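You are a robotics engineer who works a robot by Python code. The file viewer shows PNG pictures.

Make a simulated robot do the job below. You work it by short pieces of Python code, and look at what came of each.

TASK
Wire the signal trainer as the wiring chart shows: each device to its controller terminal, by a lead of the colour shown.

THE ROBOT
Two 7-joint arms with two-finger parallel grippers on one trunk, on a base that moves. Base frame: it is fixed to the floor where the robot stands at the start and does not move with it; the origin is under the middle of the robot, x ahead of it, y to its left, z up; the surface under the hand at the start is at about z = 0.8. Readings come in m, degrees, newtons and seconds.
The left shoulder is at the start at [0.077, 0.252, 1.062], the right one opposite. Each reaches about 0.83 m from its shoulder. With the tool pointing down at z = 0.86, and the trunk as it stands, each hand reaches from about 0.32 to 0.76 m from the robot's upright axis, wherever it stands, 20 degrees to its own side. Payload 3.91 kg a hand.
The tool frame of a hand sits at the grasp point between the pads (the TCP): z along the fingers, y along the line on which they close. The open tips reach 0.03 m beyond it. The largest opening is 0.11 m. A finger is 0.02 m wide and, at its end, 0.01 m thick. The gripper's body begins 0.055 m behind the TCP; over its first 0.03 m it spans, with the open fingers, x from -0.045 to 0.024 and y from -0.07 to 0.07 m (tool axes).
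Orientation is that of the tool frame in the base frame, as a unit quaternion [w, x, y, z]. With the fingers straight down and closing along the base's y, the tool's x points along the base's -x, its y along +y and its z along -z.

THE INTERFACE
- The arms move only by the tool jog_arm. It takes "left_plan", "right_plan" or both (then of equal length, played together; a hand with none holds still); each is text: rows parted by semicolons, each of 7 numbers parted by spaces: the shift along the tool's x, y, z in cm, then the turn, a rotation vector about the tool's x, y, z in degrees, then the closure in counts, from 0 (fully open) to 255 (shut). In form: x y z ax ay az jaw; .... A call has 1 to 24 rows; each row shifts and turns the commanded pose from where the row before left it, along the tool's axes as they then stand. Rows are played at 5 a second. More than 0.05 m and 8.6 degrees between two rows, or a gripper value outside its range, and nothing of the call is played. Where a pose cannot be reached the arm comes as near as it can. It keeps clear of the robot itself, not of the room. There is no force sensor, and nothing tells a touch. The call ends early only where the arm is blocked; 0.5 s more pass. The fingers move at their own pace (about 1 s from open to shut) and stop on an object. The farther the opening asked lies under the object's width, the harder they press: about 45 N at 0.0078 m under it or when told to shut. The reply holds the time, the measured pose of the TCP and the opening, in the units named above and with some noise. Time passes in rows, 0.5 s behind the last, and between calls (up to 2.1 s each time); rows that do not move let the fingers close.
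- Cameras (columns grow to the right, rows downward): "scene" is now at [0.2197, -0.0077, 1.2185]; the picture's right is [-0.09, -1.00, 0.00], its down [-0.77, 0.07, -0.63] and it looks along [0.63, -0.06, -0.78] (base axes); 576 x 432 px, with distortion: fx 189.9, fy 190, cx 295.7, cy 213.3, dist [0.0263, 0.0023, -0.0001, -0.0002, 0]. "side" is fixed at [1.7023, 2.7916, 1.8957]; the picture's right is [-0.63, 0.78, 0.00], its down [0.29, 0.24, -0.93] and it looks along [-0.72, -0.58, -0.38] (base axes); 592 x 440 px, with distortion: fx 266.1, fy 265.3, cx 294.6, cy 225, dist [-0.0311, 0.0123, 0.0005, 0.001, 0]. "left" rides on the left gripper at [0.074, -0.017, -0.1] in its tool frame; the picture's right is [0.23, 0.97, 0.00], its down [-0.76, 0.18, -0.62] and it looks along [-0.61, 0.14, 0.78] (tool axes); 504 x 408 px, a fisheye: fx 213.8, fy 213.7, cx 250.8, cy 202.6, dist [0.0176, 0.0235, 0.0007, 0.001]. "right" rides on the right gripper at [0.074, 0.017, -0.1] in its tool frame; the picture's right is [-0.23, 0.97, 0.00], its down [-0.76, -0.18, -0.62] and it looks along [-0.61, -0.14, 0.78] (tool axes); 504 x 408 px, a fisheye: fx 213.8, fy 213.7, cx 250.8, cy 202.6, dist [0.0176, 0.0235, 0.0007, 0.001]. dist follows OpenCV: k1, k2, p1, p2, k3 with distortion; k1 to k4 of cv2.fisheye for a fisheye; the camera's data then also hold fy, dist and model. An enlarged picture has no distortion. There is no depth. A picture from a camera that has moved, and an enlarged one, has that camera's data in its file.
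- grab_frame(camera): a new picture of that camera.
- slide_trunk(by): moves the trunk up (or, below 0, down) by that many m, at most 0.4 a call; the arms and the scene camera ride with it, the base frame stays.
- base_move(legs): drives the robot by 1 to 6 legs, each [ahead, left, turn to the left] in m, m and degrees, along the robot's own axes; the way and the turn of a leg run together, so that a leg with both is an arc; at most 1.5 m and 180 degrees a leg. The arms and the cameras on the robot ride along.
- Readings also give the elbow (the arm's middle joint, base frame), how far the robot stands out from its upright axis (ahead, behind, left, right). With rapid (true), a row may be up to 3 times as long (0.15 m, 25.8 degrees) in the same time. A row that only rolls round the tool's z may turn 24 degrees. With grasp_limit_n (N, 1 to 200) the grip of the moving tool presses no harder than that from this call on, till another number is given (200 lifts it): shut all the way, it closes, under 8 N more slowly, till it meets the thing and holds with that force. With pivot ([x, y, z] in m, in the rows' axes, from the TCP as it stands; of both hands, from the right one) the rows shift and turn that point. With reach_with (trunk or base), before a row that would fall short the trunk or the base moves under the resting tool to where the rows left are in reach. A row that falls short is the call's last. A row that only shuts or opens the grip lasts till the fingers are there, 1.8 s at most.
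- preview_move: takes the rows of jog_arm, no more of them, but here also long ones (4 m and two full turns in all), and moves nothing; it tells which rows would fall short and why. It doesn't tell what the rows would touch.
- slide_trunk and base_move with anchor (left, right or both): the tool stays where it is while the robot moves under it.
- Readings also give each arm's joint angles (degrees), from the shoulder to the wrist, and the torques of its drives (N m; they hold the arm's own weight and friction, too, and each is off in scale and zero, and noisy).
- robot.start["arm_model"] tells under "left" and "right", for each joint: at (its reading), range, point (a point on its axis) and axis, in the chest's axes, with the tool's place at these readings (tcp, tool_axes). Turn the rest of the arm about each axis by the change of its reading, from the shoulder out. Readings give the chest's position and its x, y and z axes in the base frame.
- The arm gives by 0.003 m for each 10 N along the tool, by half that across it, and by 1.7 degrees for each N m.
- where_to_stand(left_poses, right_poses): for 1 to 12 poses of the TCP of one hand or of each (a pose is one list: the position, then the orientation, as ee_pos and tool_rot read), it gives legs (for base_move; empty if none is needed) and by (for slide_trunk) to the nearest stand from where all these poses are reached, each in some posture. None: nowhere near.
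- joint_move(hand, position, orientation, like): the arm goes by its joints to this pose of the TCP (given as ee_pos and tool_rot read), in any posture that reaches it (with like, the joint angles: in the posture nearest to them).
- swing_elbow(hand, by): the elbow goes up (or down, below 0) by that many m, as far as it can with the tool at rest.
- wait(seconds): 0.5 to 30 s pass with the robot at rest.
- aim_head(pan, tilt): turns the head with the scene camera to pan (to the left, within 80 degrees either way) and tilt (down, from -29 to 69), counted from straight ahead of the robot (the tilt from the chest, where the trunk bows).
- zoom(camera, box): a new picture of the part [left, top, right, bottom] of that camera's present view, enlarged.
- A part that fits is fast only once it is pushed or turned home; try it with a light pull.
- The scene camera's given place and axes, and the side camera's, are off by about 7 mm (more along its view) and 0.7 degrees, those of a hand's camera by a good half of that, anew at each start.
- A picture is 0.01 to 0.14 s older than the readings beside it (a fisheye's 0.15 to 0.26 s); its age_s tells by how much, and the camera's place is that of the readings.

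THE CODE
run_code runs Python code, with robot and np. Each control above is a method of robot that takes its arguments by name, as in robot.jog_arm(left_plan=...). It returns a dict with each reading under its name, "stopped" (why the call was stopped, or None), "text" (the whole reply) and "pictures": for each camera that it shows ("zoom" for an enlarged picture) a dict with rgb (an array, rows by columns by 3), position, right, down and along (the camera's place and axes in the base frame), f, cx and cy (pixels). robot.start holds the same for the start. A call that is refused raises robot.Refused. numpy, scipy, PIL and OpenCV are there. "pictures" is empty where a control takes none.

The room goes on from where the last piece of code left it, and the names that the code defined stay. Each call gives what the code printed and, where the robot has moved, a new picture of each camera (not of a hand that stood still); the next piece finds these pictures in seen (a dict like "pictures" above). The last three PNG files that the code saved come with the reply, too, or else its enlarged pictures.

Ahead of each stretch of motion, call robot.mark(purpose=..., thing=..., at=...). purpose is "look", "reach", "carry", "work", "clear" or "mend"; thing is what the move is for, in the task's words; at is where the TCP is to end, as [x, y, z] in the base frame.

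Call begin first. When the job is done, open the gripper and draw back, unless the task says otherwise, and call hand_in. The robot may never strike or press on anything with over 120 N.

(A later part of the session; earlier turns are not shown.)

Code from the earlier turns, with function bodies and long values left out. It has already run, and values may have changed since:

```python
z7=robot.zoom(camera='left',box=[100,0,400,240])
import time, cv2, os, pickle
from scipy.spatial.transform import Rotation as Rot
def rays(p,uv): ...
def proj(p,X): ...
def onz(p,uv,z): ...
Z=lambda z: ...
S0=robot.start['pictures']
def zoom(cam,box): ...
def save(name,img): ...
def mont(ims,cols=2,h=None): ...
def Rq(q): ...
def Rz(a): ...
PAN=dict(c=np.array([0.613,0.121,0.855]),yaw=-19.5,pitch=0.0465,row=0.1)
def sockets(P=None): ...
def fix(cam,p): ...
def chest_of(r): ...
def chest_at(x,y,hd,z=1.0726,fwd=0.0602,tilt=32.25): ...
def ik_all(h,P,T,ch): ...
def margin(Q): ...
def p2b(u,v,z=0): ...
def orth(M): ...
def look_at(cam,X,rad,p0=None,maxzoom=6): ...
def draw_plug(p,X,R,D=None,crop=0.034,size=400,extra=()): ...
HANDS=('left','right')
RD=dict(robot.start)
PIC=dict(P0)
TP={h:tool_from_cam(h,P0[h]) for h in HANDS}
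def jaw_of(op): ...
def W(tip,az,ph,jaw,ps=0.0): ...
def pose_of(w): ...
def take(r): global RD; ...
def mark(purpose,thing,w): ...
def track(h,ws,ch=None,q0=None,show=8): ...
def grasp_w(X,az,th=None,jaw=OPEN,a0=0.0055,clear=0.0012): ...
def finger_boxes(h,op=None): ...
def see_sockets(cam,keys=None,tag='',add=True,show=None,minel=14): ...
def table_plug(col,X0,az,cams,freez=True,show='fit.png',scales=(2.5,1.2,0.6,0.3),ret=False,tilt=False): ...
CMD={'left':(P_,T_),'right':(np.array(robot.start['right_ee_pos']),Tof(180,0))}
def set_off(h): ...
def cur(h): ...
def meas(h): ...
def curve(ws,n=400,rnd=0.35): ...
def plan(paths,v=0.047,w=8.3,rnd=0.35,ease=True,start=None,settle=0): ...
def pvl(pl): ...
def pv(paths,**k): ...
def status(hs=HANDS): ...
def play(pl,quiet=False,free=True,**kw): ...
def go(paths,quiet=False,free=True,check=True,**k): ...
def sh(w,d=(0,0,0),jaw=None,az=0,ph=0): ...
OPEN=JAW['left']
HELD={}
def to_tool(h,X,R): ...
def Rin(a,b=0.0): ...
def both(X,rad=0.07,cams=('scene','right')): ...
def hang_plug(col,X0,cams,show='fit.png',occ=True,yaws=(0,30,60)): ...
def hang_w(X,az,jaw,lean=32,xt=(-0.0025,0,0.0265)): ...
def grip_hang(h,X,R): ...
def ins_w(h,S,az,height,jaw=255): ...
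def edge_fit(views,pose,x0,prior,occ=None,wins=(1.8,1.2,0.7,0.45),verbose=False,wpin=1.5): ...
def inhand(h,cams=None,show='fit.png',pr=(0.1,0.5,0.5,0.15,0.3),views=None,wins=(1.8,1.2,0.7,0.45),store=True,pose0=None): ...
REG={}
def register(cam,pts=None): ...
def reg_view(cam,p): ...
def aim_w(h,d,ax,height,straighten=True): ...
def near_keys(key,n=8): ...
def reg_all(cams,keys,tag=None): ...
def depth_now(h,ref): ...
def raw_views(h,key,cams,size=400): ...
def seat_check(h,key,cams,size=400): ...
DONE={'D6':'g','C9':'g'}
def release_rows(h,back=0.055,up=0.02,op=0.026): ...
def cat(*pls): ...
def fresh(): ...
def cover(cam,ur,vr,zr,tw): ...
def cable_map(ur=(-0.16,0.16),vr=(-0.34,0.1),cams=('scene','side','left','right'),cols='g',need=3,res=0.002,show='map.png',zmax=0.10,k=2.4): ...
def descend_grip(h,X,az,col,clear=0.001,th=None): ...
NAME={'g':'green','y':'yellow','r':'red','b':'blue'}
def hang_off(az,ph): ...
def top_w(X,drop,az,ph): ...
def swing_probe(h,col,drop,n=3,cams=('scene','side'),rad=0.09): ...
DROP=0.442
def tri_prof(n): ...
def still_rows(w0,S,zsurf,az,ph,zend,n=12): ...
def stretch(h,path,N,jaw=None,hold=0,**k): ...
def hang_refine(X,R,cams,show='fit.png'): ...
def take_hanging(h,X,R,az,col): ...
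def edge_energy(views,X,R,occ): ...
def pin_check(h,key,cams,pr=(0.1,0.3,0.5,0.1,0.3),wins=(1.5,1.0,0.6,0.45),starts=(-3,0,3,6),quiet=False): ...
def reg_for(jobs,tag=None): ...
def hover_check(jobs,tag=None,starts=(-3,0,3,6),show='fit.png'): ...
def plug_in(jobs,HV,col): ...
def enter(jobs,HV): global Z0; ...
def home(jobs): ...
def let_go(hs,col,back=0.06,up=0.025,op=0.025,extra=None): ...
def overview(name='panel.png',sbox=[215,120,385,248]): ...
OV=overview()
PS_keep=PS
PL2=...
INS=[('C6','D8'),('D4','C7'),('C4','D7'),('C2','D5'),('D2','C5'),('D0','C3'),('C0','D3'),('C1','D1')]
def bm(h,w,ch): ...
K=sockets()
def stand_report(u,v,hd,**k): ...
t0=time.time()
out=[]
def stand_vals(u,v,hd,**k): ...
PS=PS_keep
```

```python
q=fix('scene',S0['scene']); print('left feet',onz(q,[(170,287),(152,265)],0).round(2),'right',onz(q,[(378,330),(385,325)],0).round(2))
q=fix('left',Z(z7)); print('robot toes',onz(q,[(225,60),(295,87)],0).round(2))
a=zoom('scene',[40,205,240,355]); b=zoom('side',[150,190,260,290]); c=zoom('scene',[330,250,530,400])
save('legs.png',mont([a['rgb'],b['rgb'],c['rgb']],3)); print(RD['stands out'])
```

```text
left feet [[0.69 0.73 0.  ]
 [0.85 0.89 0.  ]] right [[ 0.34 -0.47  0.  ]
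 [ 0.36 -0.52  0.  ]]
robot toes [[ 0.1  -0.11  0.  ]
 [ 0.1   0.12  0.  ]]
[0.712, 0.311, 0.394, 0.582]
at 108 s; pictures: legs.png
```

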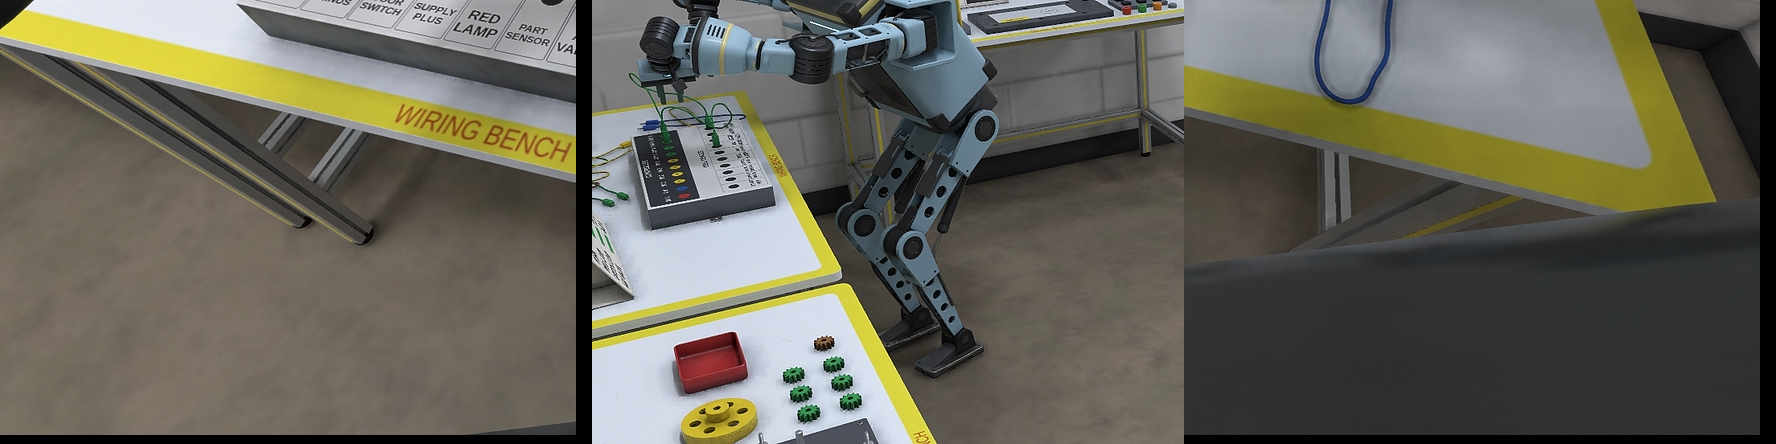

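```python
def resample(P,n):
    P=np.array(P,float); L=np.r_[0,np.cumsum(np.linalg.norm(np.diff(P,axis=0),axis=1))]; s=np.linspace(0,L[-1],n); return np.c_[[np.interp(s,L,P[:,k]) for k in range(P.shape[1])]].T
def match_curves(pa,A,pb,B,n=80):
    ra=rays(pa,resample(A,n)); rb=rays(pb,resample(B,n)); oa,ob=pa['position'],pb['position']
    cr=np.cross(ra[:,None],rb[None]); D=np.abs(cr@(ob-oa))/np.linalg.norm(cr,axis=2); C=np.full((n+1,n+1),1e9); C[0,0]=0
    for i in range(n):
        for j in range(n): C[i+1,j+1]=D[i,j]+min(C[i,j],C[i,j+1]+3e-4,C[i+1,j]+3e-4)
    i=j=n; out=[]
    while i>0 and j>0:
        a,b=ra[i-1],rb[j-1]; t=np.linalg.lstsq(np.c_[a,-b],ob-oa,rcond=None)[0]; out.append(oa+a*t[0])
        k=np.argmin([C[i-1,j-1],C[i-1,j],C[i,j-1]]); i-=k!=2; j-=k!=1
    return np.array(out[::-1])
A=[(280,205),(285,170),(305,125),(345,85),(390,53),(430,43),(465,53),(478,80),(468,115),(435,140),(385,170),(340,210),(320,250),(312,295)]
B=[(815,186),(808,160),(795,135),(778,112),(765,97),(755,93),(751,99),(758,111),(780,123),(820,132),(860,134),(888,147),(899,170)]
ARCH2=match_curves(OV[0],A,OV[1],[(x-592,y) for x,y in B]); print(resample(ARCH2,12).round(3))
chB=chest_at(0.17,0.25,-2)
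def arm_clear(h,w,ch,pts,like=None):
    Q,E=ik_all(h,*pose_of(w),ch); ok=np.nonzero((margin(Q)>8)&(Q[:,1]<100)&(E[:,2]>0.97))[0]; P,T=pose_of(w); Wr=P-0.19*T[:,2]; out=[]
    for i in ok[np.argsort(E[ok,2])[[0,len(ok)//2,-1]]]:
        seg=np.vstack([np.linspace(E[i],Wr,20),np.linspace(Wr,P-0.06*T[:,2],10)]); out.append((E[i].round(2).tolist(),round(float(np.linalg.norm(seg[:,None]-pts[None],axis=2).min()),3)))
    return out
for n,(x,y,a) in PL2.items(): print(n,arm_clear('right',grasp_w(np.array([x,y,0.808]),a),chB,ARCH2))
```

```text
[[ 0.598 -0.048  0.885]
 [ 0.607 -0.055  0.921]
 [ 0.61  -0.073  0.956]
 [ 0.612 -0.102  0.984]
 [ 0.615 -0.138  1.002]
 [ 0.612 -0.176  0.996]
 [ 0.6   -0.183  0.962]
 [ 0.581 -0.152  0.948]
 [ 0.561 -0.117  0.943]
 [ 0.535 -0.089  0.94 ]
 [ 0.509 -0.065  0.923]
 [ 0.499 -0.059  0.888]]
GB [([0.54, -0.11, 0.97], 0.015), ([0.55, -0.1, 1.02], 0.013), ([0.56, -0.09, 1.04], 0.036)]
R [([0.54, -0.13, 0.97], 0.018), ([0.55, -0.12, 1.03], 0.02), ([0.56, -0.1, 1.07], 0.056)]
YA [([0.51, -0.19, 0.97], 0.012), ([0.52, -0.18, 1.04], 0.007), ([0.54, -0.15, 1.09], 0.031)]
YB [([0.56, 0.03, 1.0], 0.056), ([0.57, 0.02, 1.03], 0.064), ([0.57, -0.01, 1.06], 0.068)]
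GC [([0.42, -0.27, 0.98], 0.044), ([0.45, -0.26, 1.06], 0.035), ([0.57, 0.0, 1.11], 0.041)]
YC [([0.39, -0.29, 0.97], 0.206), ([0.39, -0.3, 1.0], 0.208), ([0.41, -0.29, 1.04], 0.198)]
B [([0.06, -0.28, 0.98], 0.205), ([0.54, -0.12, 1.14], 0.146), ([0.46, -0.21, 1.21], 0.205)]
YD [([0.12, -0.31, 0.97], 0.204), ([0.52, -0.17, 1.13], 0.145), ([0.44, -0.24, 1.2], 0.204)]
at 108 s; pictures: none, as the robot has not moved
```

```python
PS=np.radians(np.arange(-180,180,6.0))
for dz in(0,0.05,0.10):
    k=dict(z=1.0726+dz,fwd=0.060-0.3*dz,tilt=32.25-70*dz)
    for u,v,hd in((-0.46,-0.03,18),(-0.43,-0.03,18),(-0.41,-0.03,18)):
        X=p2b(u,v); ch=chest_at(X[0],X[1],PAN['yaw']+hd,**k)
        def top_el(n):
            x,y,a=PL2[n]
            try: return arm_clear('right',grasp_w(np.array([x,y,0.808]),a),ch,ARCH2)[-1]
            except Exception: return None
        print(dz,u,stand_vals(u,v,hd,**k),[ (n,top_el(n)) for n in('GB','R')])
PS=PS_keep
```

```text
0 -0.46 ([23, 41, 52, 15, 44, 26, 10, 29], [22, 41, 36, 49, 38, 40, 49, 49], [8, 29, 8, 12, 33, 41, 21, 35]) [('GB', ([0.58, 0.02, 1.04], 0.093)), ('R', ([0.56, -0.11, 1.07], 0.052))]
0 -0.43 ([40, 50, 60, 12, 40, 34, 6, 30], [24, 34, 39, 44, 31, 33, 43, 43], [2, 22, 2, 6, 26, 35, 16, 31]) [('GB', ([0.6, 0.04, 1.07], 0.124)), ('R', ([0.58, -0.13, 1.09], 0.057))]
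0 -0.41 ([48, 53, 60, 10, 37, 37, 4, 27], [26, 29, 39, 46, 26, 29, 42, 42], [-1, 18, -1, 3, 22, 31, 13, 28]) [('GB', ([0.59, -0.16, 1.08], 0.052)), ('R', ([0.6, -0.15, 1.09], 0.065))]
0.05 -0.46 ([-99, 26, 41, 10, 48, -99, 17, 34], [21, 40, 35, 47, 42, 45, 54, 52], [12, 33, 12, 16, 37, 46, 26, 39]) [('GB', None), ('R', ([0.55, 0.05, 1.07], 0.12))]
0.05 -0.43 ([24, 41, 52, 14, 44, 27, 13, 32], [24, 38, 38, 45, 35, 38, 48, 47], [6, 26, 6, 10, 30, 39, 20, 34]) [('GB', ([0.58, -0.1, 1.07], 0.052)), ('R', ([0.58, -0.11, 1.09], 0.065))]
0.05 -0.41 ([35, 49, 59, 11, 41, 36, 11, 32], [26, 33, 40, 46, 31, 33, 44, 46], [2, 22, 2, 7, 26, 35, 17, 31]) [('GB', ([0.59, -0.13, 1.09], 0.063)), ('R', ([0.59, -0.13, 1.1], 0.07))]
0.1 -0.46 ([-99, -99, 23, -99, 41, -99, 25, 41], [20, 39, 33, 45, 48, 47, 54, 50], [17, 39, 17, 22, 43, 52, 31, 44]) [('GB', None), ('R', None)]
0.1 -0.43 ([-99, 23, 38, 12, 49, -99, 21, 38], [23, 41, 37, 49, 41, 44, 54, 52], [11, 32, 12, 16, 36, 45, 26, 40]) [('GB', None), ('R', ([0.56, -0.07, 1.09], 0.078))]
0.1 -0.41 ([12, 34, 46, 16, 46, 19, 19, 37], [25, 38, 39, 46, 36, 39, 49, 47], [8, 28, 8, 13, 32, 41, 22, 37]) [('GB', ([0.58, -0.08, 1.07], 0.061)), ('R', ([0.58, -0.09, 1.11], 0.084))]
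at 108 s; pictures: none, as the robot has not moved
```

```python
X,az=table_plug('g',(0.82,-0.351,0.808),-57,('scene',),freez=False,show=None)
def after_base(r):
    """the hands ride along: take their commanded poses from the readings"""
    if r['stopped']: print('STOPPED',r['text'])
    take(r)
    for h in HANDS: CMD[h]=(np.array(r[h+'_ee_pos']),orth(Rq(r[h+'_tool_rot']))); CMD[h]=(CMD[h][0],TP[h][1].copy()); set_off(h)
    status()
g=grasp_w(X,az+360)
mark('reach','plug of a green lead',g)
go({'right':[W([0.50,-0.27,1.0],245,-15,OPEN),W([0.63,-0.37,1.0],280,22,OPEN)]},quiet=True)
r=robot.base_move(legs=[[0.095,0.015,0]]); after_base(r)
pts=see_sockets('scene',keys=[k for k in K if k not in DONE],add=False); register('scene',pts)
```

```text
plug g [ 0.8159 -0.3501  0.808 ] az -56.4 tilt [0.1 0. ] [235] err 0.15
left tip [0.706  0.0524 0.9767] ang [ 68.26 -32.99  -0.69] open 0.0246 q [123, 16, -74, 56, -67, 92, 112] elbow z 1.087
right tip [ 0.7253 -0.3547  0.9992] ang [280.14  22.24  -0.06] open 0.0267 q [142, 37, -101, 71, 84, -104, -71] elbow z 1.1612
t 111.9 chest [0.1545, 0.0145, 1.082] base [0.0991, 0.0144, -0.1]
scene sees 16 sockets, mean offset mm [0.16 0.01] spread [0.04 0.08]
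scene registered: shift [-0.08  0.14 -0.18] turn [-0.01 -0.01  0.  ]
at 112 s; pictures: scene, right, left, side, 627_zoom.png, 628_zoom.png, 629_zoom.png
```

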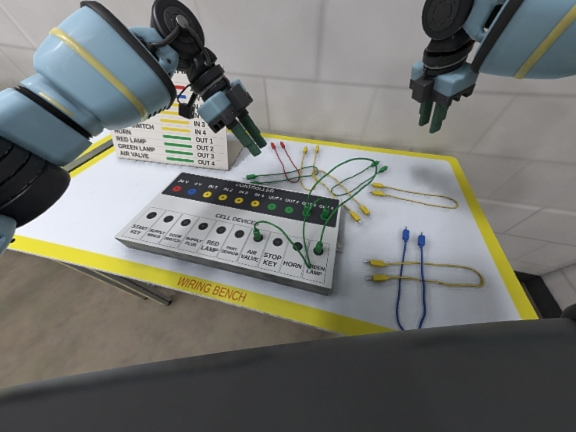

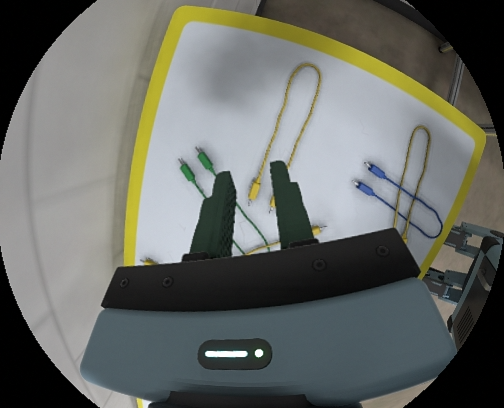

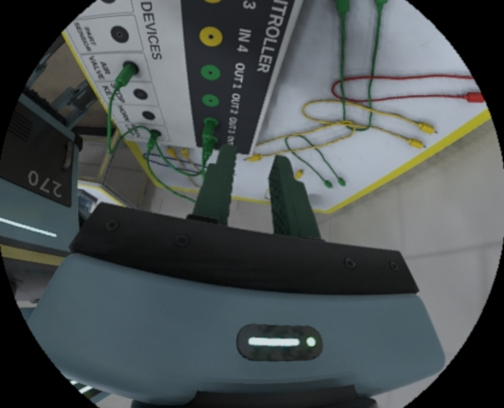

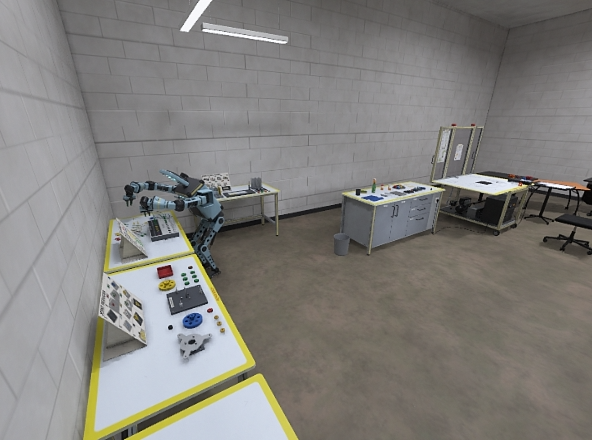

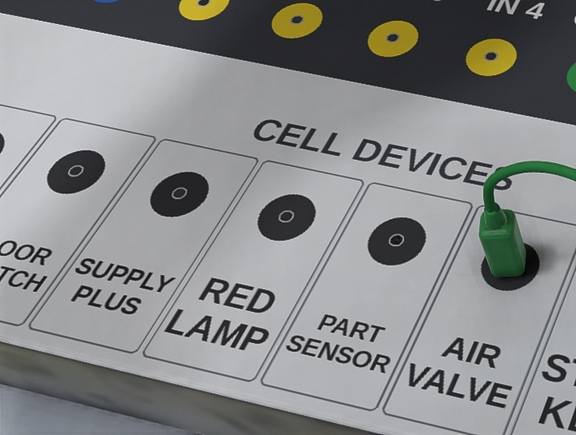

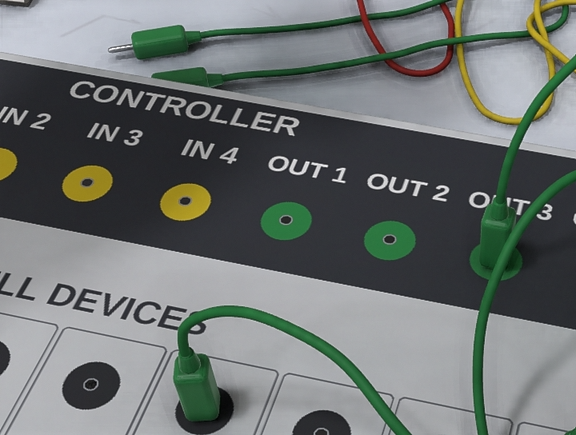

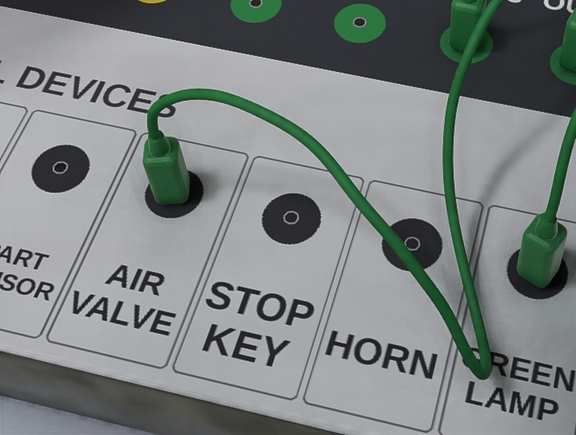

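```python
def pre_w(g,back=0.035,up=0.035): return sh(g,-back*(Rz(g[3])@np.array([1,0,0.]))+[0,0,up])
g=grasp_w(X,az+360,jaw=OPEN); pre=pre_w(g,0.025,0.04)
pl=plan({'right':[pre,g]}); print(pvl(pl)); track('right',pl['right'],show=3); print(arm_clear('right',g,chest_of(RD),ARCH2))
go({'right':[pre]},settle=2)
X,az=table_plug('g',X,az,('scene','right'))
```

```text
every row is in reach
    ([143, 36, -106, 72, 83, -101, -71], [0.44, -0.41, 1.17], 13, 5)
    ([137, 33, -109, 76, 70, -97, -70], [0.46, -0.39, 1.14], 18, 8)
    ([132, 29, -115, 77, 57, -91, -67], [0.47, -0.37, 1.11], 23, 8)
    ([126, 24, -123, 72, 45, -83, -61], [0.49, -0.35, 1.08], 23, 10)
    ([124, 24, -124, 68, 45, -81, -61], [0.49, -0.35, 1.07], 23, 4)
[([0.46, -0.37, 0.98], 0.076), ([0.48, -0.36, 1.05], 0.069), ([0.49, -0.33, 1.09], 0.062)]
right tip [ 0.8067 -0.334   0.8512] ang [303.64  60.01   0.32] open 0.0267 q [128, 26, -120, 76, 45, -88, -62] elbow z 1.083
t 113.8 chest [0.1554, 0.0152, 1.0758] base [0.0995, 0.0145, -0.1]
right miss mm [ 1.6 -0.1 -0.2] deg [0.02 0.01 0.32] off [-1.7  2.4  0.2]
plug g [ 0.8183 -0.3521  0.8065] az -57.1 tilt [ 0. -0.] [0, 325] err 0.09
at 114 s; pictures: scene, right, side, fit.png
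```

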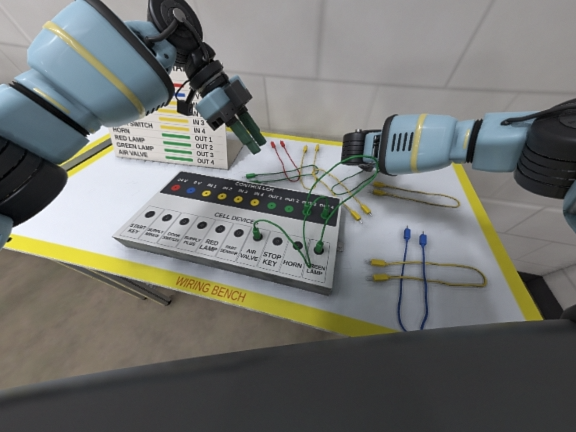

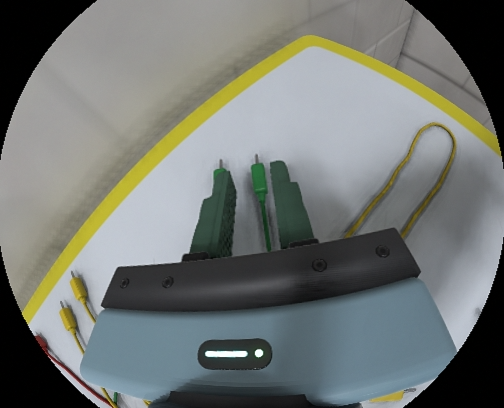

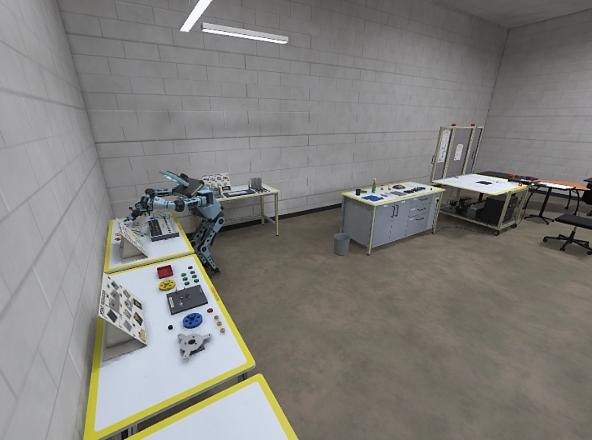

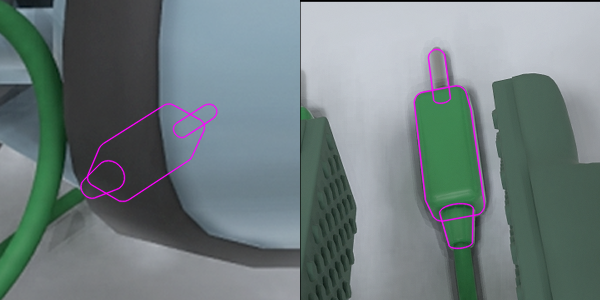

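```python
X,az=table_plug('g',[X[0],X[1],0.8075],az,('right',),freez=False,show=None)
if descend_grip('right',X,az,'g',th=57,clear=0.0014):
    g=cur('right'); H=p2b(0.0,0.035)
    top=top_w([0.79,-0.31,0.93],DROP,355,78)
    RP=[sh(g,[0,-0.005,0.06]),W([0.82,-0.39,1.06],320,63,255),top]
    via=top_w([0.75,-0.06,0.93],DROP,375,78); end=top_w([H[0],H[1],0.90],DROP,395,78)
    pl=plan({'right':RP+[via,end]},v=0.04); print(len(pl['right']),pvl(pl)); track('right',pl['right'],show=6)
    inhand('right')
```

```text
plug g [ 0.8178 -0.3516  0.8075] az -57.1 tilt [ 0. -0.] [329] err 0.09
right tip [ 0.8191 -0.3549  0.811 ] ang [302.74  57.38  -0.29] open 0.0267 q [125, 25, -121, 68, 47, -81, -64] elbow z 1.0633
t 115.0 chest [0.155, 0.0151, 1.0743] base [0.0995, 0.0145, -0.1]
right miss mm [-1.7  1.3  0.1] deg [-0.18  0.38 -0.29] off [-0.1  0.9  0.3]
grip right 0.0116 plug in tool [-4.8  0.  29.5] angle 32.6
28 right hand would fall short: row 24 (row 24: the arm would meet the robot's body; short by 0.01 m and 1.0 degrees; the last pose is in reach with the trunk moved by 0.05 m; with reach_with the robot looks for a place from which the rows are in reach)
    ([126, 26, -120, 69, 47, -82, -66], [0.48, -0.36, 1.07], 26, 3)
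    ([143, 37, -118, 84, 47, -82, -80], [0.44, -0.41, 1.15], 27, 7)
    ([154, 43, -109, 86, 48, -74, -102], [0.4, -0.44, 1.19], 16, 7)
    ([156, 40, -93, 73, 55, -64, -129], [0.4, -0.43, 1.22], 13, 10)
    ([154, 29, -77, 67, 59, -63, -141], [0.43, -0.37, 1.23], 15, 3)
    ([151, 17, -70, 69, 57, -65, -138], [0.45, -0.31, 1.23], 18, 3)
    ([150, 6, -66, 74, 55, -66, -132], [0.46, -0.24, 1.23], 19, 3)
    ([150, -3, -65, 72, 54, -65, -130], [0.46, -0.19, 1.23], 19, 2)
in hand right [-5.42 -0.35 28.39] angle 34.0 change [-1.26  0.04 -0.35  1.4  -0.37] [[71, 12, 40]] err 0.12
at 116 s; pictures: scene, right, side, fit.png
```

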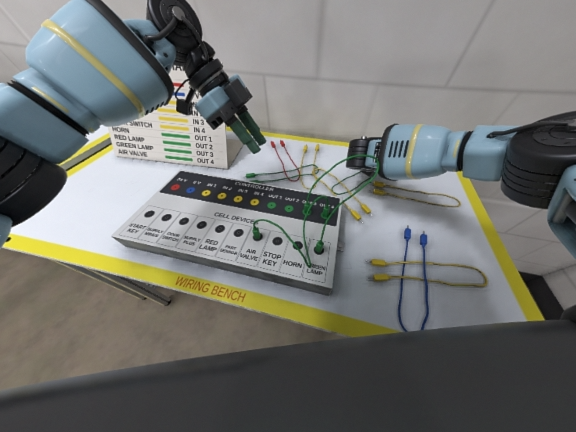

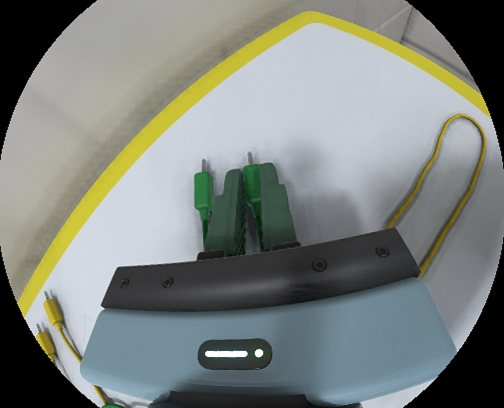

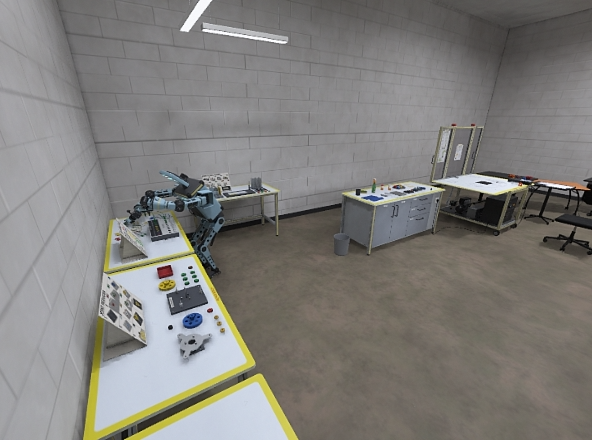

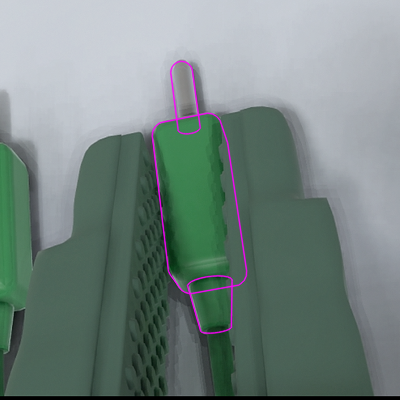

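```python
H=p2b(0.0,0.0); end=top_w([H[0],H[1],0.90],DROP,410,78); via=top_w([0.75,-0.05,0.93],DROP,385,78)
lw=W([H[0]-0.003,H[1]+0.085,0.925],90,-32,jaw_of(0.05))
LP=[W([0.68,0.13,0.975],76,-32,lw[6]),W([0.64,0.19,0.95],85,-32,lw[6]),lw]
print(pv({'right':RP+[via,end],'left':LP+[lw,lw]},v=0.04))
mark('carry','green lead',RP[-1])
go({'right':RP,'left':LP},v=0.04)
OV=overview(sbox=[235,120,465,293])
```

```text
every row is in reach
right tip [ 0.8494 -0.3166  1.3714] ang [355.26  77.95   0.31] open 0.0116 q [156, 35, -83, 60, 61, -59, -146] elbow z 1.2295
left tip [0.6135 0.2105 0.9244] ang [ 90.18 -31.84  -0.23] open 0.0496 q [115, 56, -72, 102, -70, 79, 136] elbow z 1.0436
t 119.5 chest [0.1552, 0.0164, 1.0743] base [0.0995, 0.0145, -0.1]
right miss mm [ 0.6 -1.5 -0.6] deg [ 0.26 -0.05  0.31] off [-0.6  2.5  0.8]
left miss mm [ 0.7  0.7 -0.6] deg [ 0.18  0.16 -0.23] off [-0.2  1.2 -1.7]
at 121 s; pictures: scene, right, left, side, panel.png
```

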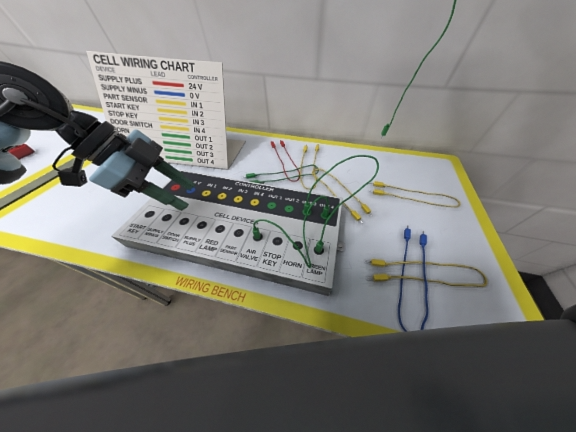

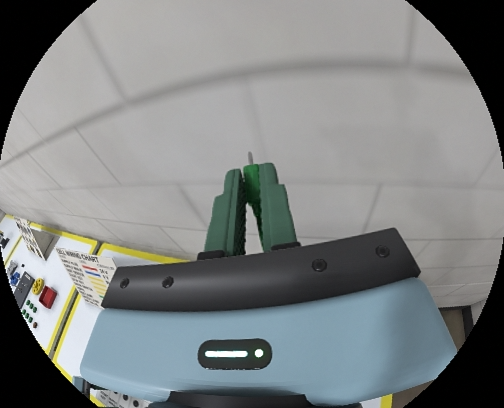

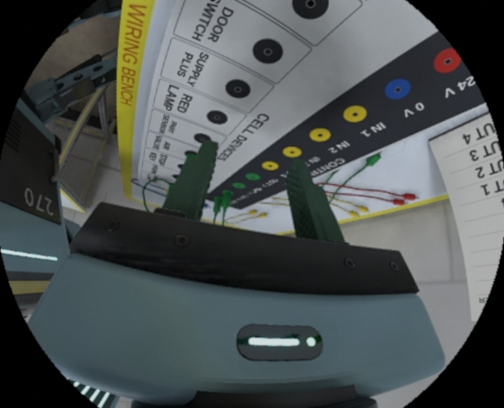

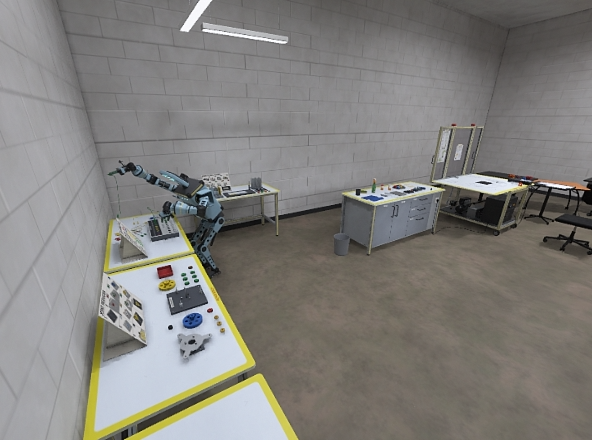

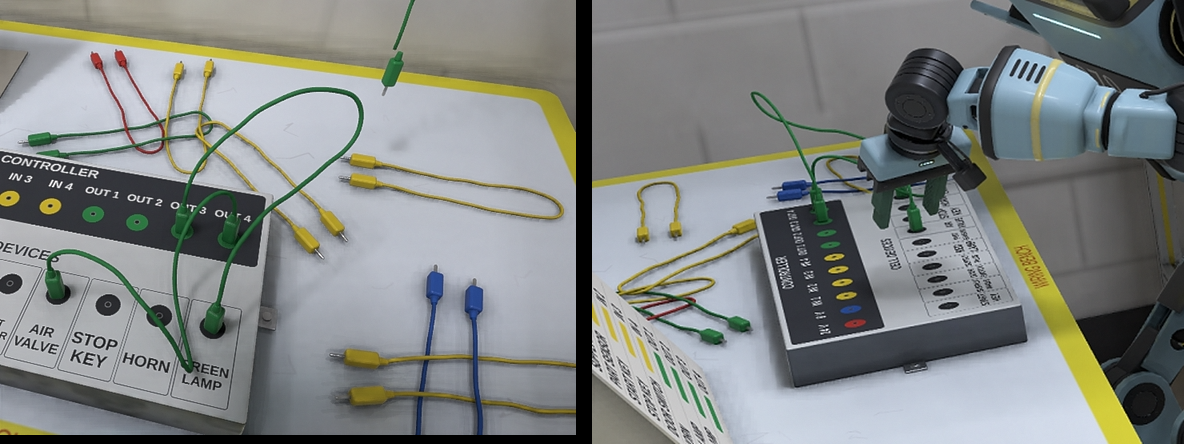

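```python
Xh=swing_probe('right','g',DROP,n=2,cams=('side','scene'))
dr_=meas('right')[2]-Xh[2]
def carry_rows(ws,n):
    C=curve(ws,rnd=0.5); L=np.r_[0,np.cumsum(np.linalg.norm(np.diff(C[:,:3],axis=0),axis=1)+1e-9)]
    u=np.interp(tri_prof(n)*L[-1],L,np.arange(len(L))); return np.array([np.interp(u,np.arange(len(C)),C[:,k]) for k in range(7)]).T
def carry_still(h,vias,S,zsurf,az,ph,zend,n=None):
    tail=still_rows(None,S,zsurf,az,ph,zend,n=0); a=sh(tail[0],[0,0,0.013]); ws=[cur(h)]+vias+[a]
    L=sum(np.linalg.norm((q-p)[:3]) for p,q in zip(ws[:-1],ws[1:])); n=n or max(10,int(np.ceil(L/0.047*1.45)))
    C=curve(ws,rnd=0.5); Ls=np.r_[0,np.cumsum(np.linalg.norm(np.diff(C[:,:3],axis=0),axis=1)+1e-9)]
    k=min(6,n//2); st=np.minimum(np.minimum(np.arange(n)+0.5,n-0.5-np.arange(n)),k); u=np.interp(np.cumsum(st)/st.sum()*Ls[-1],Ls,np.arange(len(Ls)))
    return np.vstack([np.array([np.interp(u,np.arange(len(C)),C[:,j]) for j in range(7)]).T,tail])
if abs(dr_-DROP)<0.015:
    Rr=carry_still('right',[top_w([0.76,-0.02,0.94],DROP,390,78)],H,PAN['c'][2],410,78,0.905)
    pl={'right':Rr}; t=pvl(pl); print(len(Rr),t,np.linalg.norm(np.diff(Rr[:,:3],axis=0),axis=1).max())
    if 'every row' in t:
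        mark('carry','green lead',Rr[-1]); play(pl)
        Xh,Rh,yh=hang_plug('g',[H[0],H[1],0.902],('left','scene'),show=None); Xh,Rh,yh,ims=hang_refine(Xh,Rh,('left','scene'))
```

```text
hangs at [ 0.7926 -0.3084  0.9254] expected [ 0.7906 -0.3117  0.9294] drop 0.446 scatter mm [5.  6.6]
30 every row is in reach 0.045561920503788406
right tip [0.6537 0.1704 1.3479] ang [409.55  77.94   0.09] open 0.0117 q [153, 8, -71, 79, 75, -50, -140] elbow z 1.2457
t 133.2 chest [0.1542, 0.0145, 1.0745] base [0.0995, 0.0145, -0.1]
right miss mm [-0.1  0.4  0.9] deg [-0.45 -0.06  0.09] off [-0.4  2.  -0.1]
hanging [0.6306 0.1101 0.9026] yaw 50 tilt [-1.1 -4.9] axis [ 0.086 -0.019 -0.996] [186, 349] err 0.21
refined [0.6315 0.1116 0.9038] yaw 58 axis [ 0.176  0.124 -0.977] change [ 0.9  1.5  1.2  7.2 -5.6  8.4] err 0.16
at 137 s; pictures: scene, right, side, sw.png, fit.png
```

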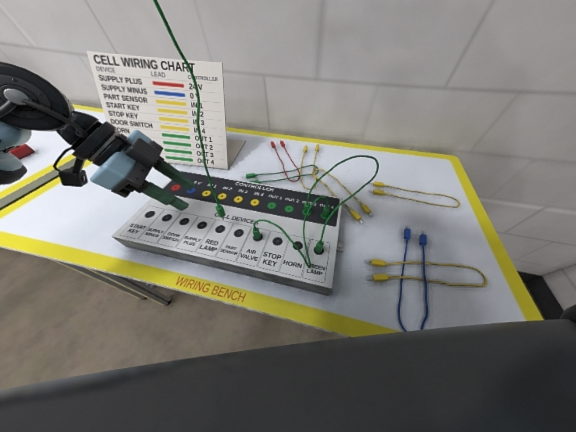

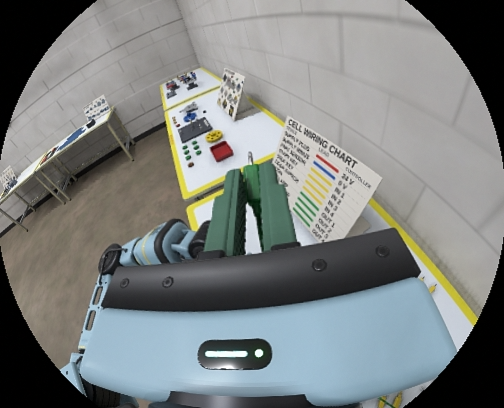

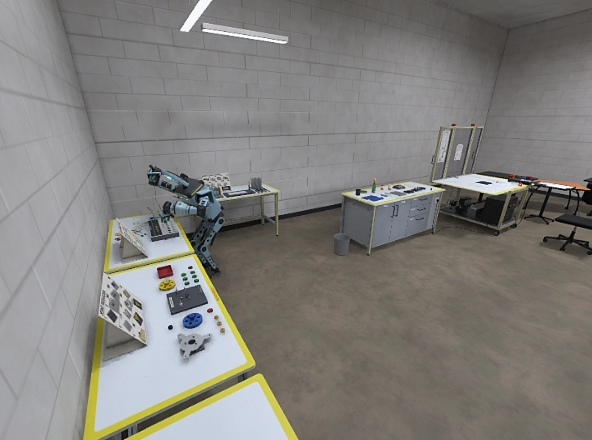

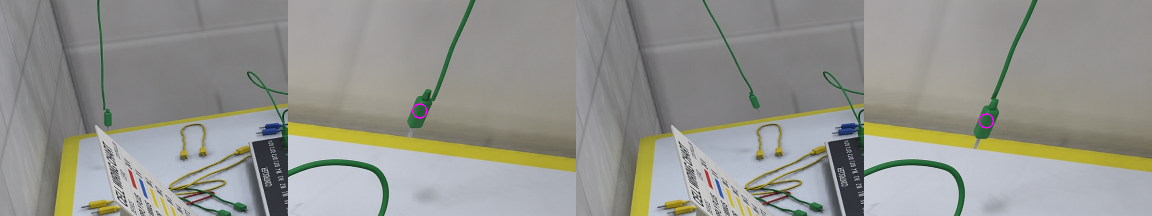

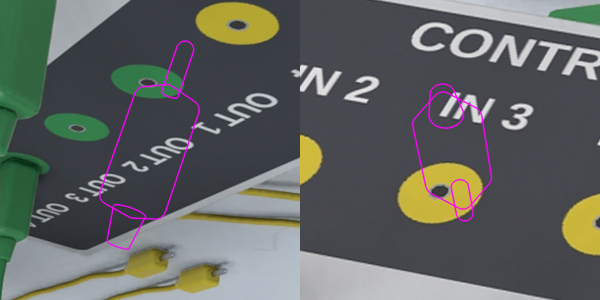

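```python
ims=[];OB=[]
for i in range(3):
    for c in('side','left'):
        p=look_at(c,np.array([H[0],H[1],0.91]),0.11 if c=='side' else 0.075,PIC[c]); OB.append(p); ims.append(p['rgb'])
for p in OB[:2]: print(proj(p,[[H[0],H[1],0.905],[H[0],H[1],0.925],[H[0]+0.05,H[1],0.905]]).round().tolist())
save('sw.png',mont([ims[i] for i in(0,2,4,1,3,5)],3))
```

```text
[[297.0, 232.0], [293.0, 213.0], [248.0, 245.0]]
[[261.0, 247.0], [253.0, 303.0], [405.0, 275.0]]
at 137 s; pictures: sw.png
```

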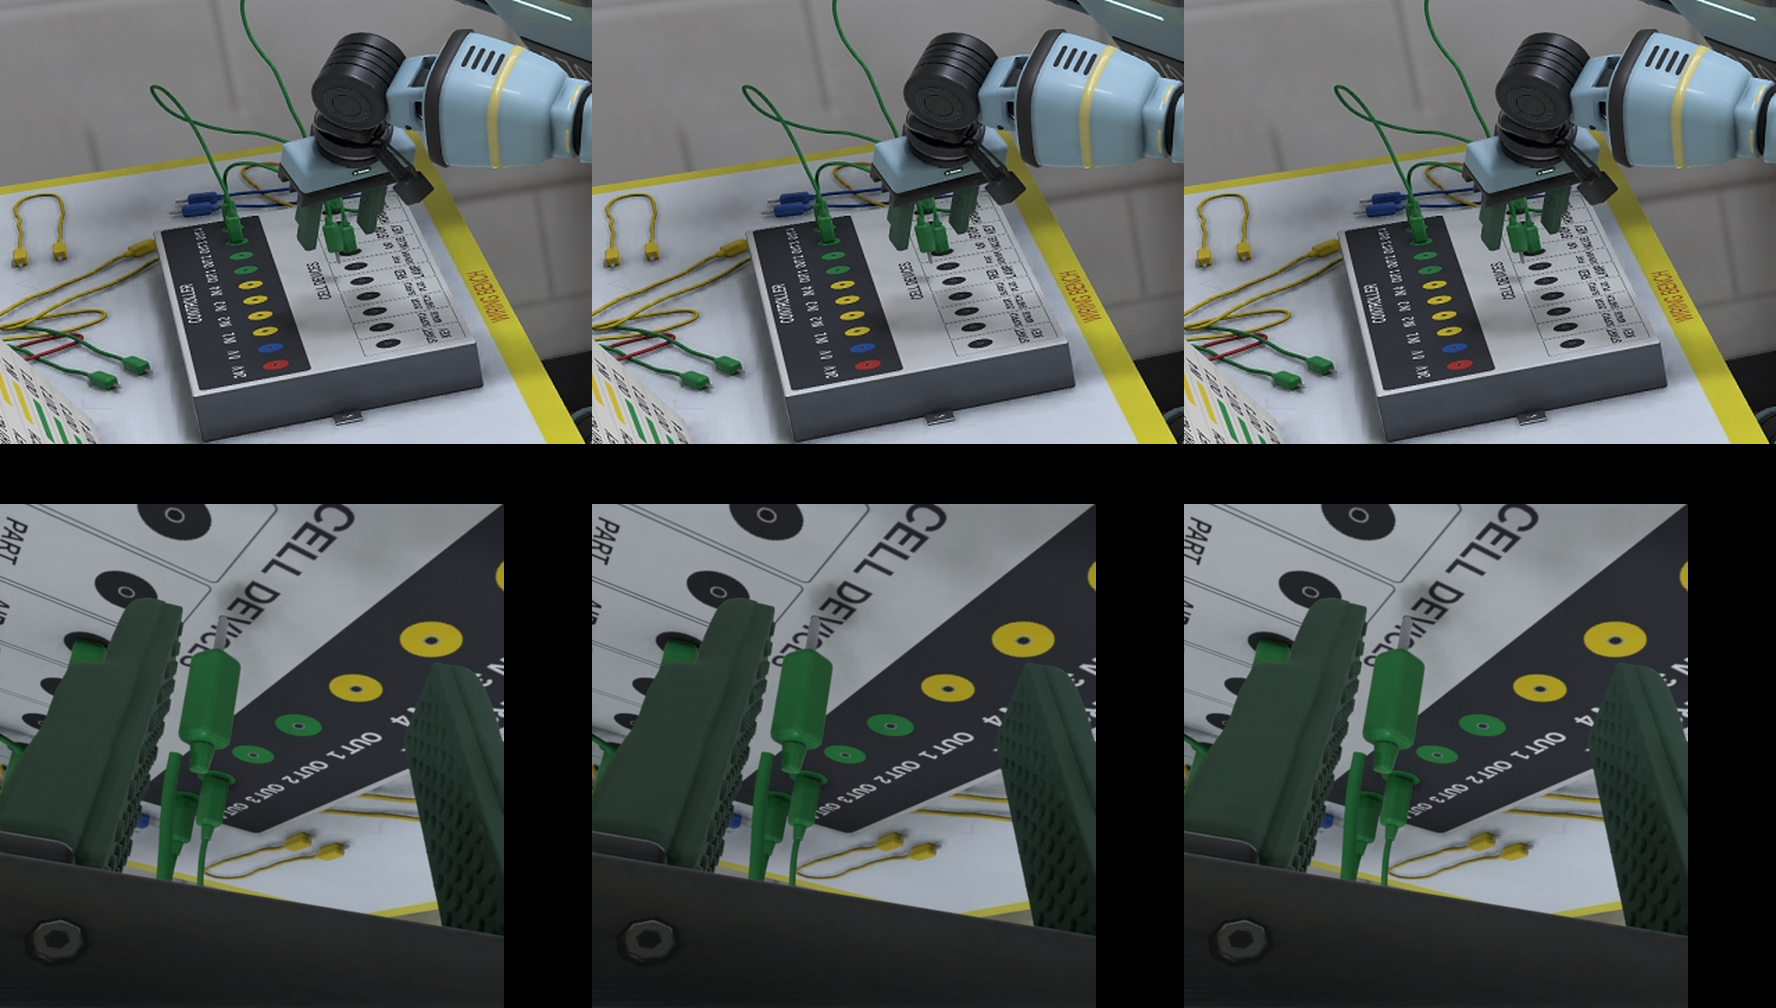

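```python
def touch_zs(up,hold=6,slack=0.016):
    zs=[0.003,-0.008]+[-slack]*hold+[-0.012,-0.008,-0.005,-0.002,0.0005,0.004,0.010]
    m=max(1,int(np.ceil((up-0.010)/0.02))); return zs+list(0.010+(up-0.010)*(np.arange(1,m+1)/m))
w0=cur('right'); rows=np.array([sh(w0,[0,0,-0.023+z]) for z in touch_zs(0.026)+[0.026]])
mark('mend','green lead: still its hanging plug',rows[-1]); play({'right':rows},quiet=True)
seq=[both([H[0],H[1],0.905],0.05,('scene','left')) for i in range(3)]
save('sw.png',mont([cv2.resize(v['rgb'],(300,int(300*v['rgb'].shape[0]/v['rgb'].shape[1]))) for V in seq for v in V],6)); print(RD['t'])
```

```text
140.5
at 144 s; pictures: scene, side, sw.png
```

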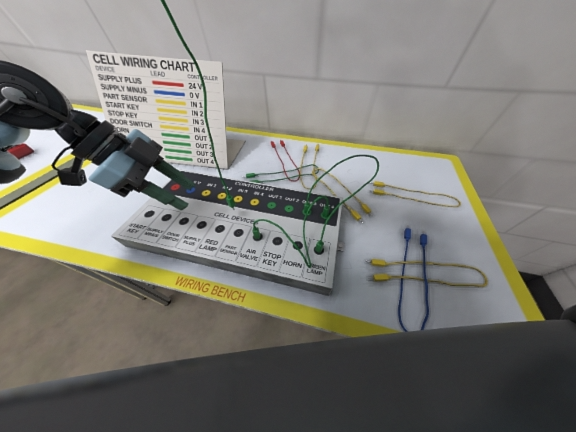

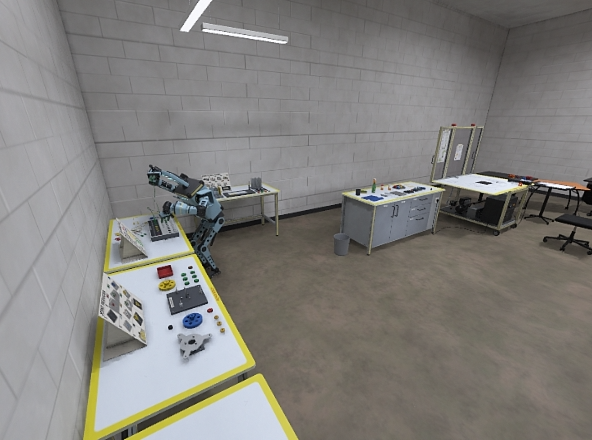

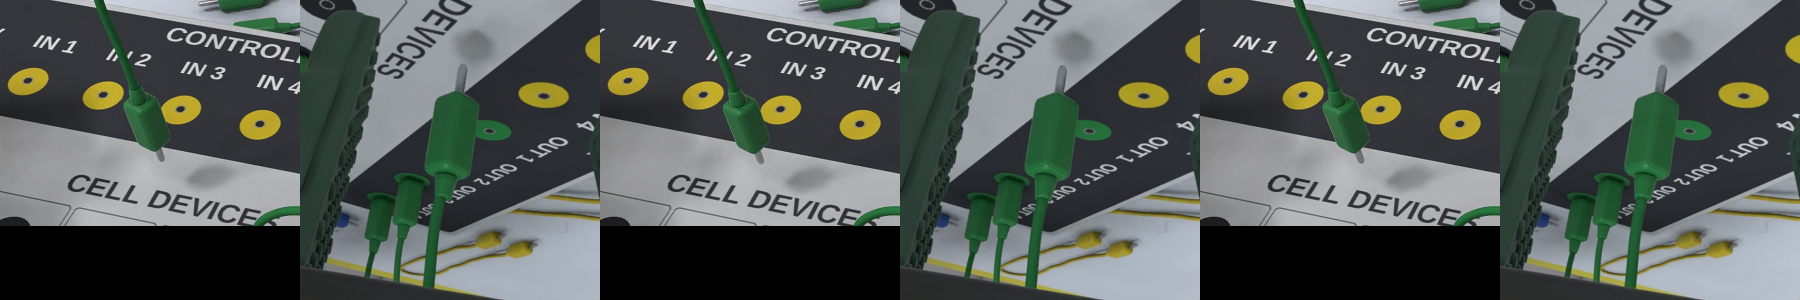

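```python
def free_keys(ref,n=9):
    K=sockets(); return sorted([k for k in K if k not in DONE],key=lambda k:np.linalg.norm(K[k][:2]-np.asarray(ref)[:2]))[:n]
def hang_measure(h,col,X0,cams):
    """pose of the hanging plug, in the frame that this hand's readings use"""
    Xh,Rh,yh=hang_plug(col,X0,cams,show=None)
    for c in cams:
        if c!='side': register(c,see_sockets(c,keys=free_keys(Xh,7),add=False))
    V=[reg_view(c,look_at(c,Xh,0.04 if c!='side' else 0.07,PIC[c])) for c in cams]; O=[o for o in finger_boxes('left')+finger_boxes('right') if np.linalg.norm(o.mean(0)-Xh)<0.15]
    best=None
    for dy in(0,-20,20):
        pose=lambda x:(Xh+x[:3]/1e3,Rot.from_rotvec(np.radians(x[3:6]+[0,0,dy])).as_matrix()@Rh)
        x,n,e=edge_fit(V,pose,np.zeros(6),lambda x:x*np.array([0.05,0.05,0.05,0.05,0.05,0.02]),occ=O,wins=(2.5,1.5,1.0,0.6))
        X,R=pose(x); en=sum(edge_energy(V,X,R,O))
        if best is None or en>best[0]: best=(en,X,R)
    en,X,R=best; yaw=np.degrees(np.arctan2(R[1,1],R[0,1]))%90; ims=[draw_plug(p,X,R,size=300) for p in V]; save('fit.png',mont(ims,len(ims)))
    dp,dR,c=REG[h]; Xr=c+dR.T@(X-c-dp); print('plug',X,'for this hand',Xr,'yaw %.0f'%yaw,'axis',R[:,0].round(3),'score %.2f'%en)
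    return Xr,R,yaw,ims
Xh,Rh,yh,ims=hang_measure('left','g',[H[0],H[1],0.905],('left','scene'))
azl=yh if yh>35 else yh+90; azl=float(np.clip(azl,60,100)); print(azl)
def take_hanging(h,X,R,az,col):
    gw=hang_w(X,az,jaw_of(0.036),xt=(-0.002,0,0.0255)); d=Rz(az)@np.array([1,0,0.])
    mark('reach','hanging plug of the %s lead'%NAME[col],gw)
    go({h:[sh(gw,d*0.03),gw]},v=0.025,settle=1,quiet=True); print('miss',((meas(h)-gw)[:3]*1e3).round(1))
    grip_hang(h,X,R)
def grip_hang(h,X,R):
    x,Rt=to_tool(h,X,R); x[1]=0; a=np.degrees(np.arctan2(Rt[0,0],Rt[2,0])); HELD[h]=(x,Rin(a))
    r=play({h:np.array([sh(cur(h),jaw=255)]*3)},quiet=True,free=True); print('grip',h,r[h+'_opening'],'plug in tool',(x*1e3).round(1),'angle %.1f'%a)
take_hanging('left',Xh,Rh,azl,'g')
i2=inhand('left',cams=('left',),pr=(0.1,0.3,1.5,0.1,0.3),show=None)[0]
save('fit.png',mont(ims+i2,3))
```

```text
hanging [0.6136 0.1295 0.901 ] yaw 54 tilt [ 0.1 -0.1] axis [ 0.003  0.001 -1.   ] [497, 392] err 0.09
left sees 7 sockets, mean offset mm [-0.51 -1.8 ] spread [0.23 0.32]
left registered: shift [ 0.75  0.84 -0.45] turn [ 0.05 -0.08 -0.1 ]
scene sees 7 sockets, mean offset mm [ 0.03 -0.09] spread [0.03 0.05]
scene registered: shift [ 0.05  0.22 -0.14] turn [-0.01 -0.01  0.  ]
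plug [0.6141 0.1301 0.9002] for this hand [0.6135 0.1292 0.9008] yaw 55 axis [ 0.005  0.005 -1.   ] score 1.75
60.0
miss [-1.2  0.4 -2.1]
grip left 0.0118 plug in tool [-2.9  0.  23.6] angle 32.4
in hand left [-2.09 -0.13 24.99] angle 33.2 change [ 1.64 -0.05 -0.13  0.81  1.07] [[72, 11, 37]] err 0.14
at 157 s; pictures: scene, left, side, fit.png
```

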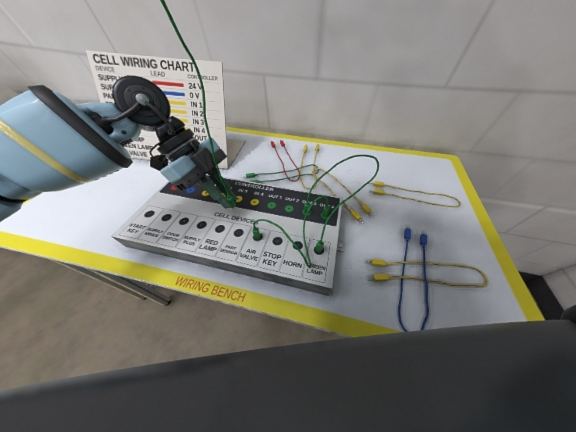

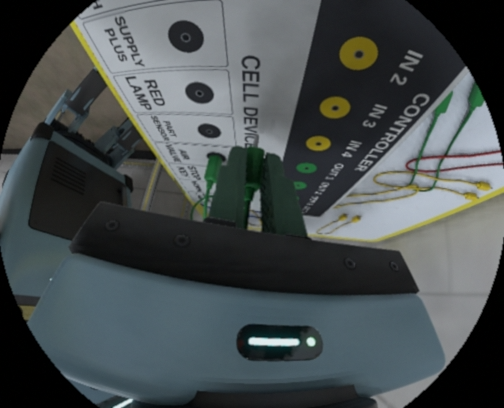

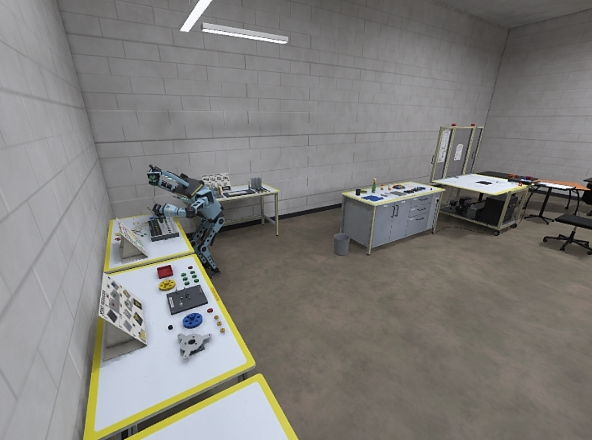

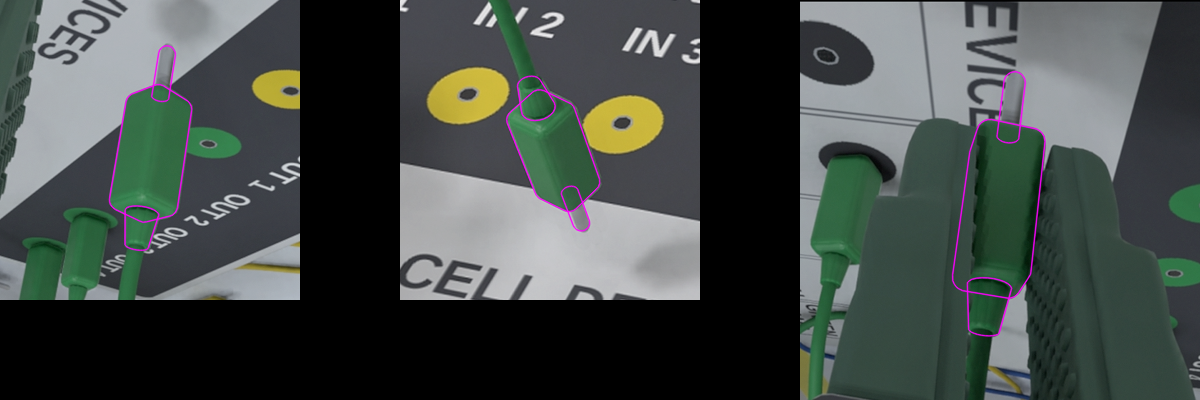

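```python
K=sockets()
wl=ins_w('left',K['C6'],62,0.009); wr=ins_w('right',K['D8'],218,0.009)
l0=cur('left')
LP=[sh(l0*0.6+wl*0.4,[0,0,0.012]),sh(l0*0.2+wl*0.8,[0,0,0.015]),sh(wl,[0,0,0.012]),wl]
RP=[W([0.66,-0.01,1.27],365,55,255),W([0.58,-0.04,1.11],290,5,255),sh(wr,[0.004,0.0,0.085],az=8),wr]
pl=plan({'left':LP,'right':RP},settle=2); t=pvl(pl); print(len(pl['left']),t); track('right',pl['right'],show=6)
if 'every row' in t:
    mark('carry','green lead to OUT 1 and HORN',wr); play(pl)
    jobs={'left':('C6',('left','scene','right')),'right':('D8',('right','scene','left'))}
    HV=hover_check(jobs)
```

```text
31 right hand would fall short: row 3, 4, 5, 6, 7, 8, 9, 10, 11, 12, 13, 14, 15, 16, 17, 18, 19, 20, 21, 22, 23, 24 (row 3: the arm would meet the robot's body; short by 0.028 m and 8.0 degrees; another posture of the arm reaches the last pose; with reach_with the robot looks for a place from which the rows are in reach)
    ([155, 9, -72, 80, 74, -53, -137], [0.45, -0.26, 1.25], 14, 5)
    ([155, 13, -70, 88, 69, -95, -117], [0.44, -0.28, 1.25], 14, 8)
    ([163, 6, -86, 76, 91, -110, -91], [0.42, -0.25, 1.28], 5, 9)
    ([162, 9, -96, 74, 117, -108, -57], [0.43, -0.26, 1.28], 7, 9)
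    ([153, 24, -92, 96, 121, -89, -14], [0.44, -0.35, 1.22], 16, 12)
    ([153, 36, -100, 129, 94, -59, 44], [0.42, -0.41, 1.2], 14, 21)
    ([140, 31, -106, 139, 60, -64, 79], [0.46, -0.38, 1.15], 5, 0)
    ([140, 31, -106, 139, 60, -64, 79], [0.46, -0.38, 1.15], 5, 0)
at 157 s; pictures: scene, side
```

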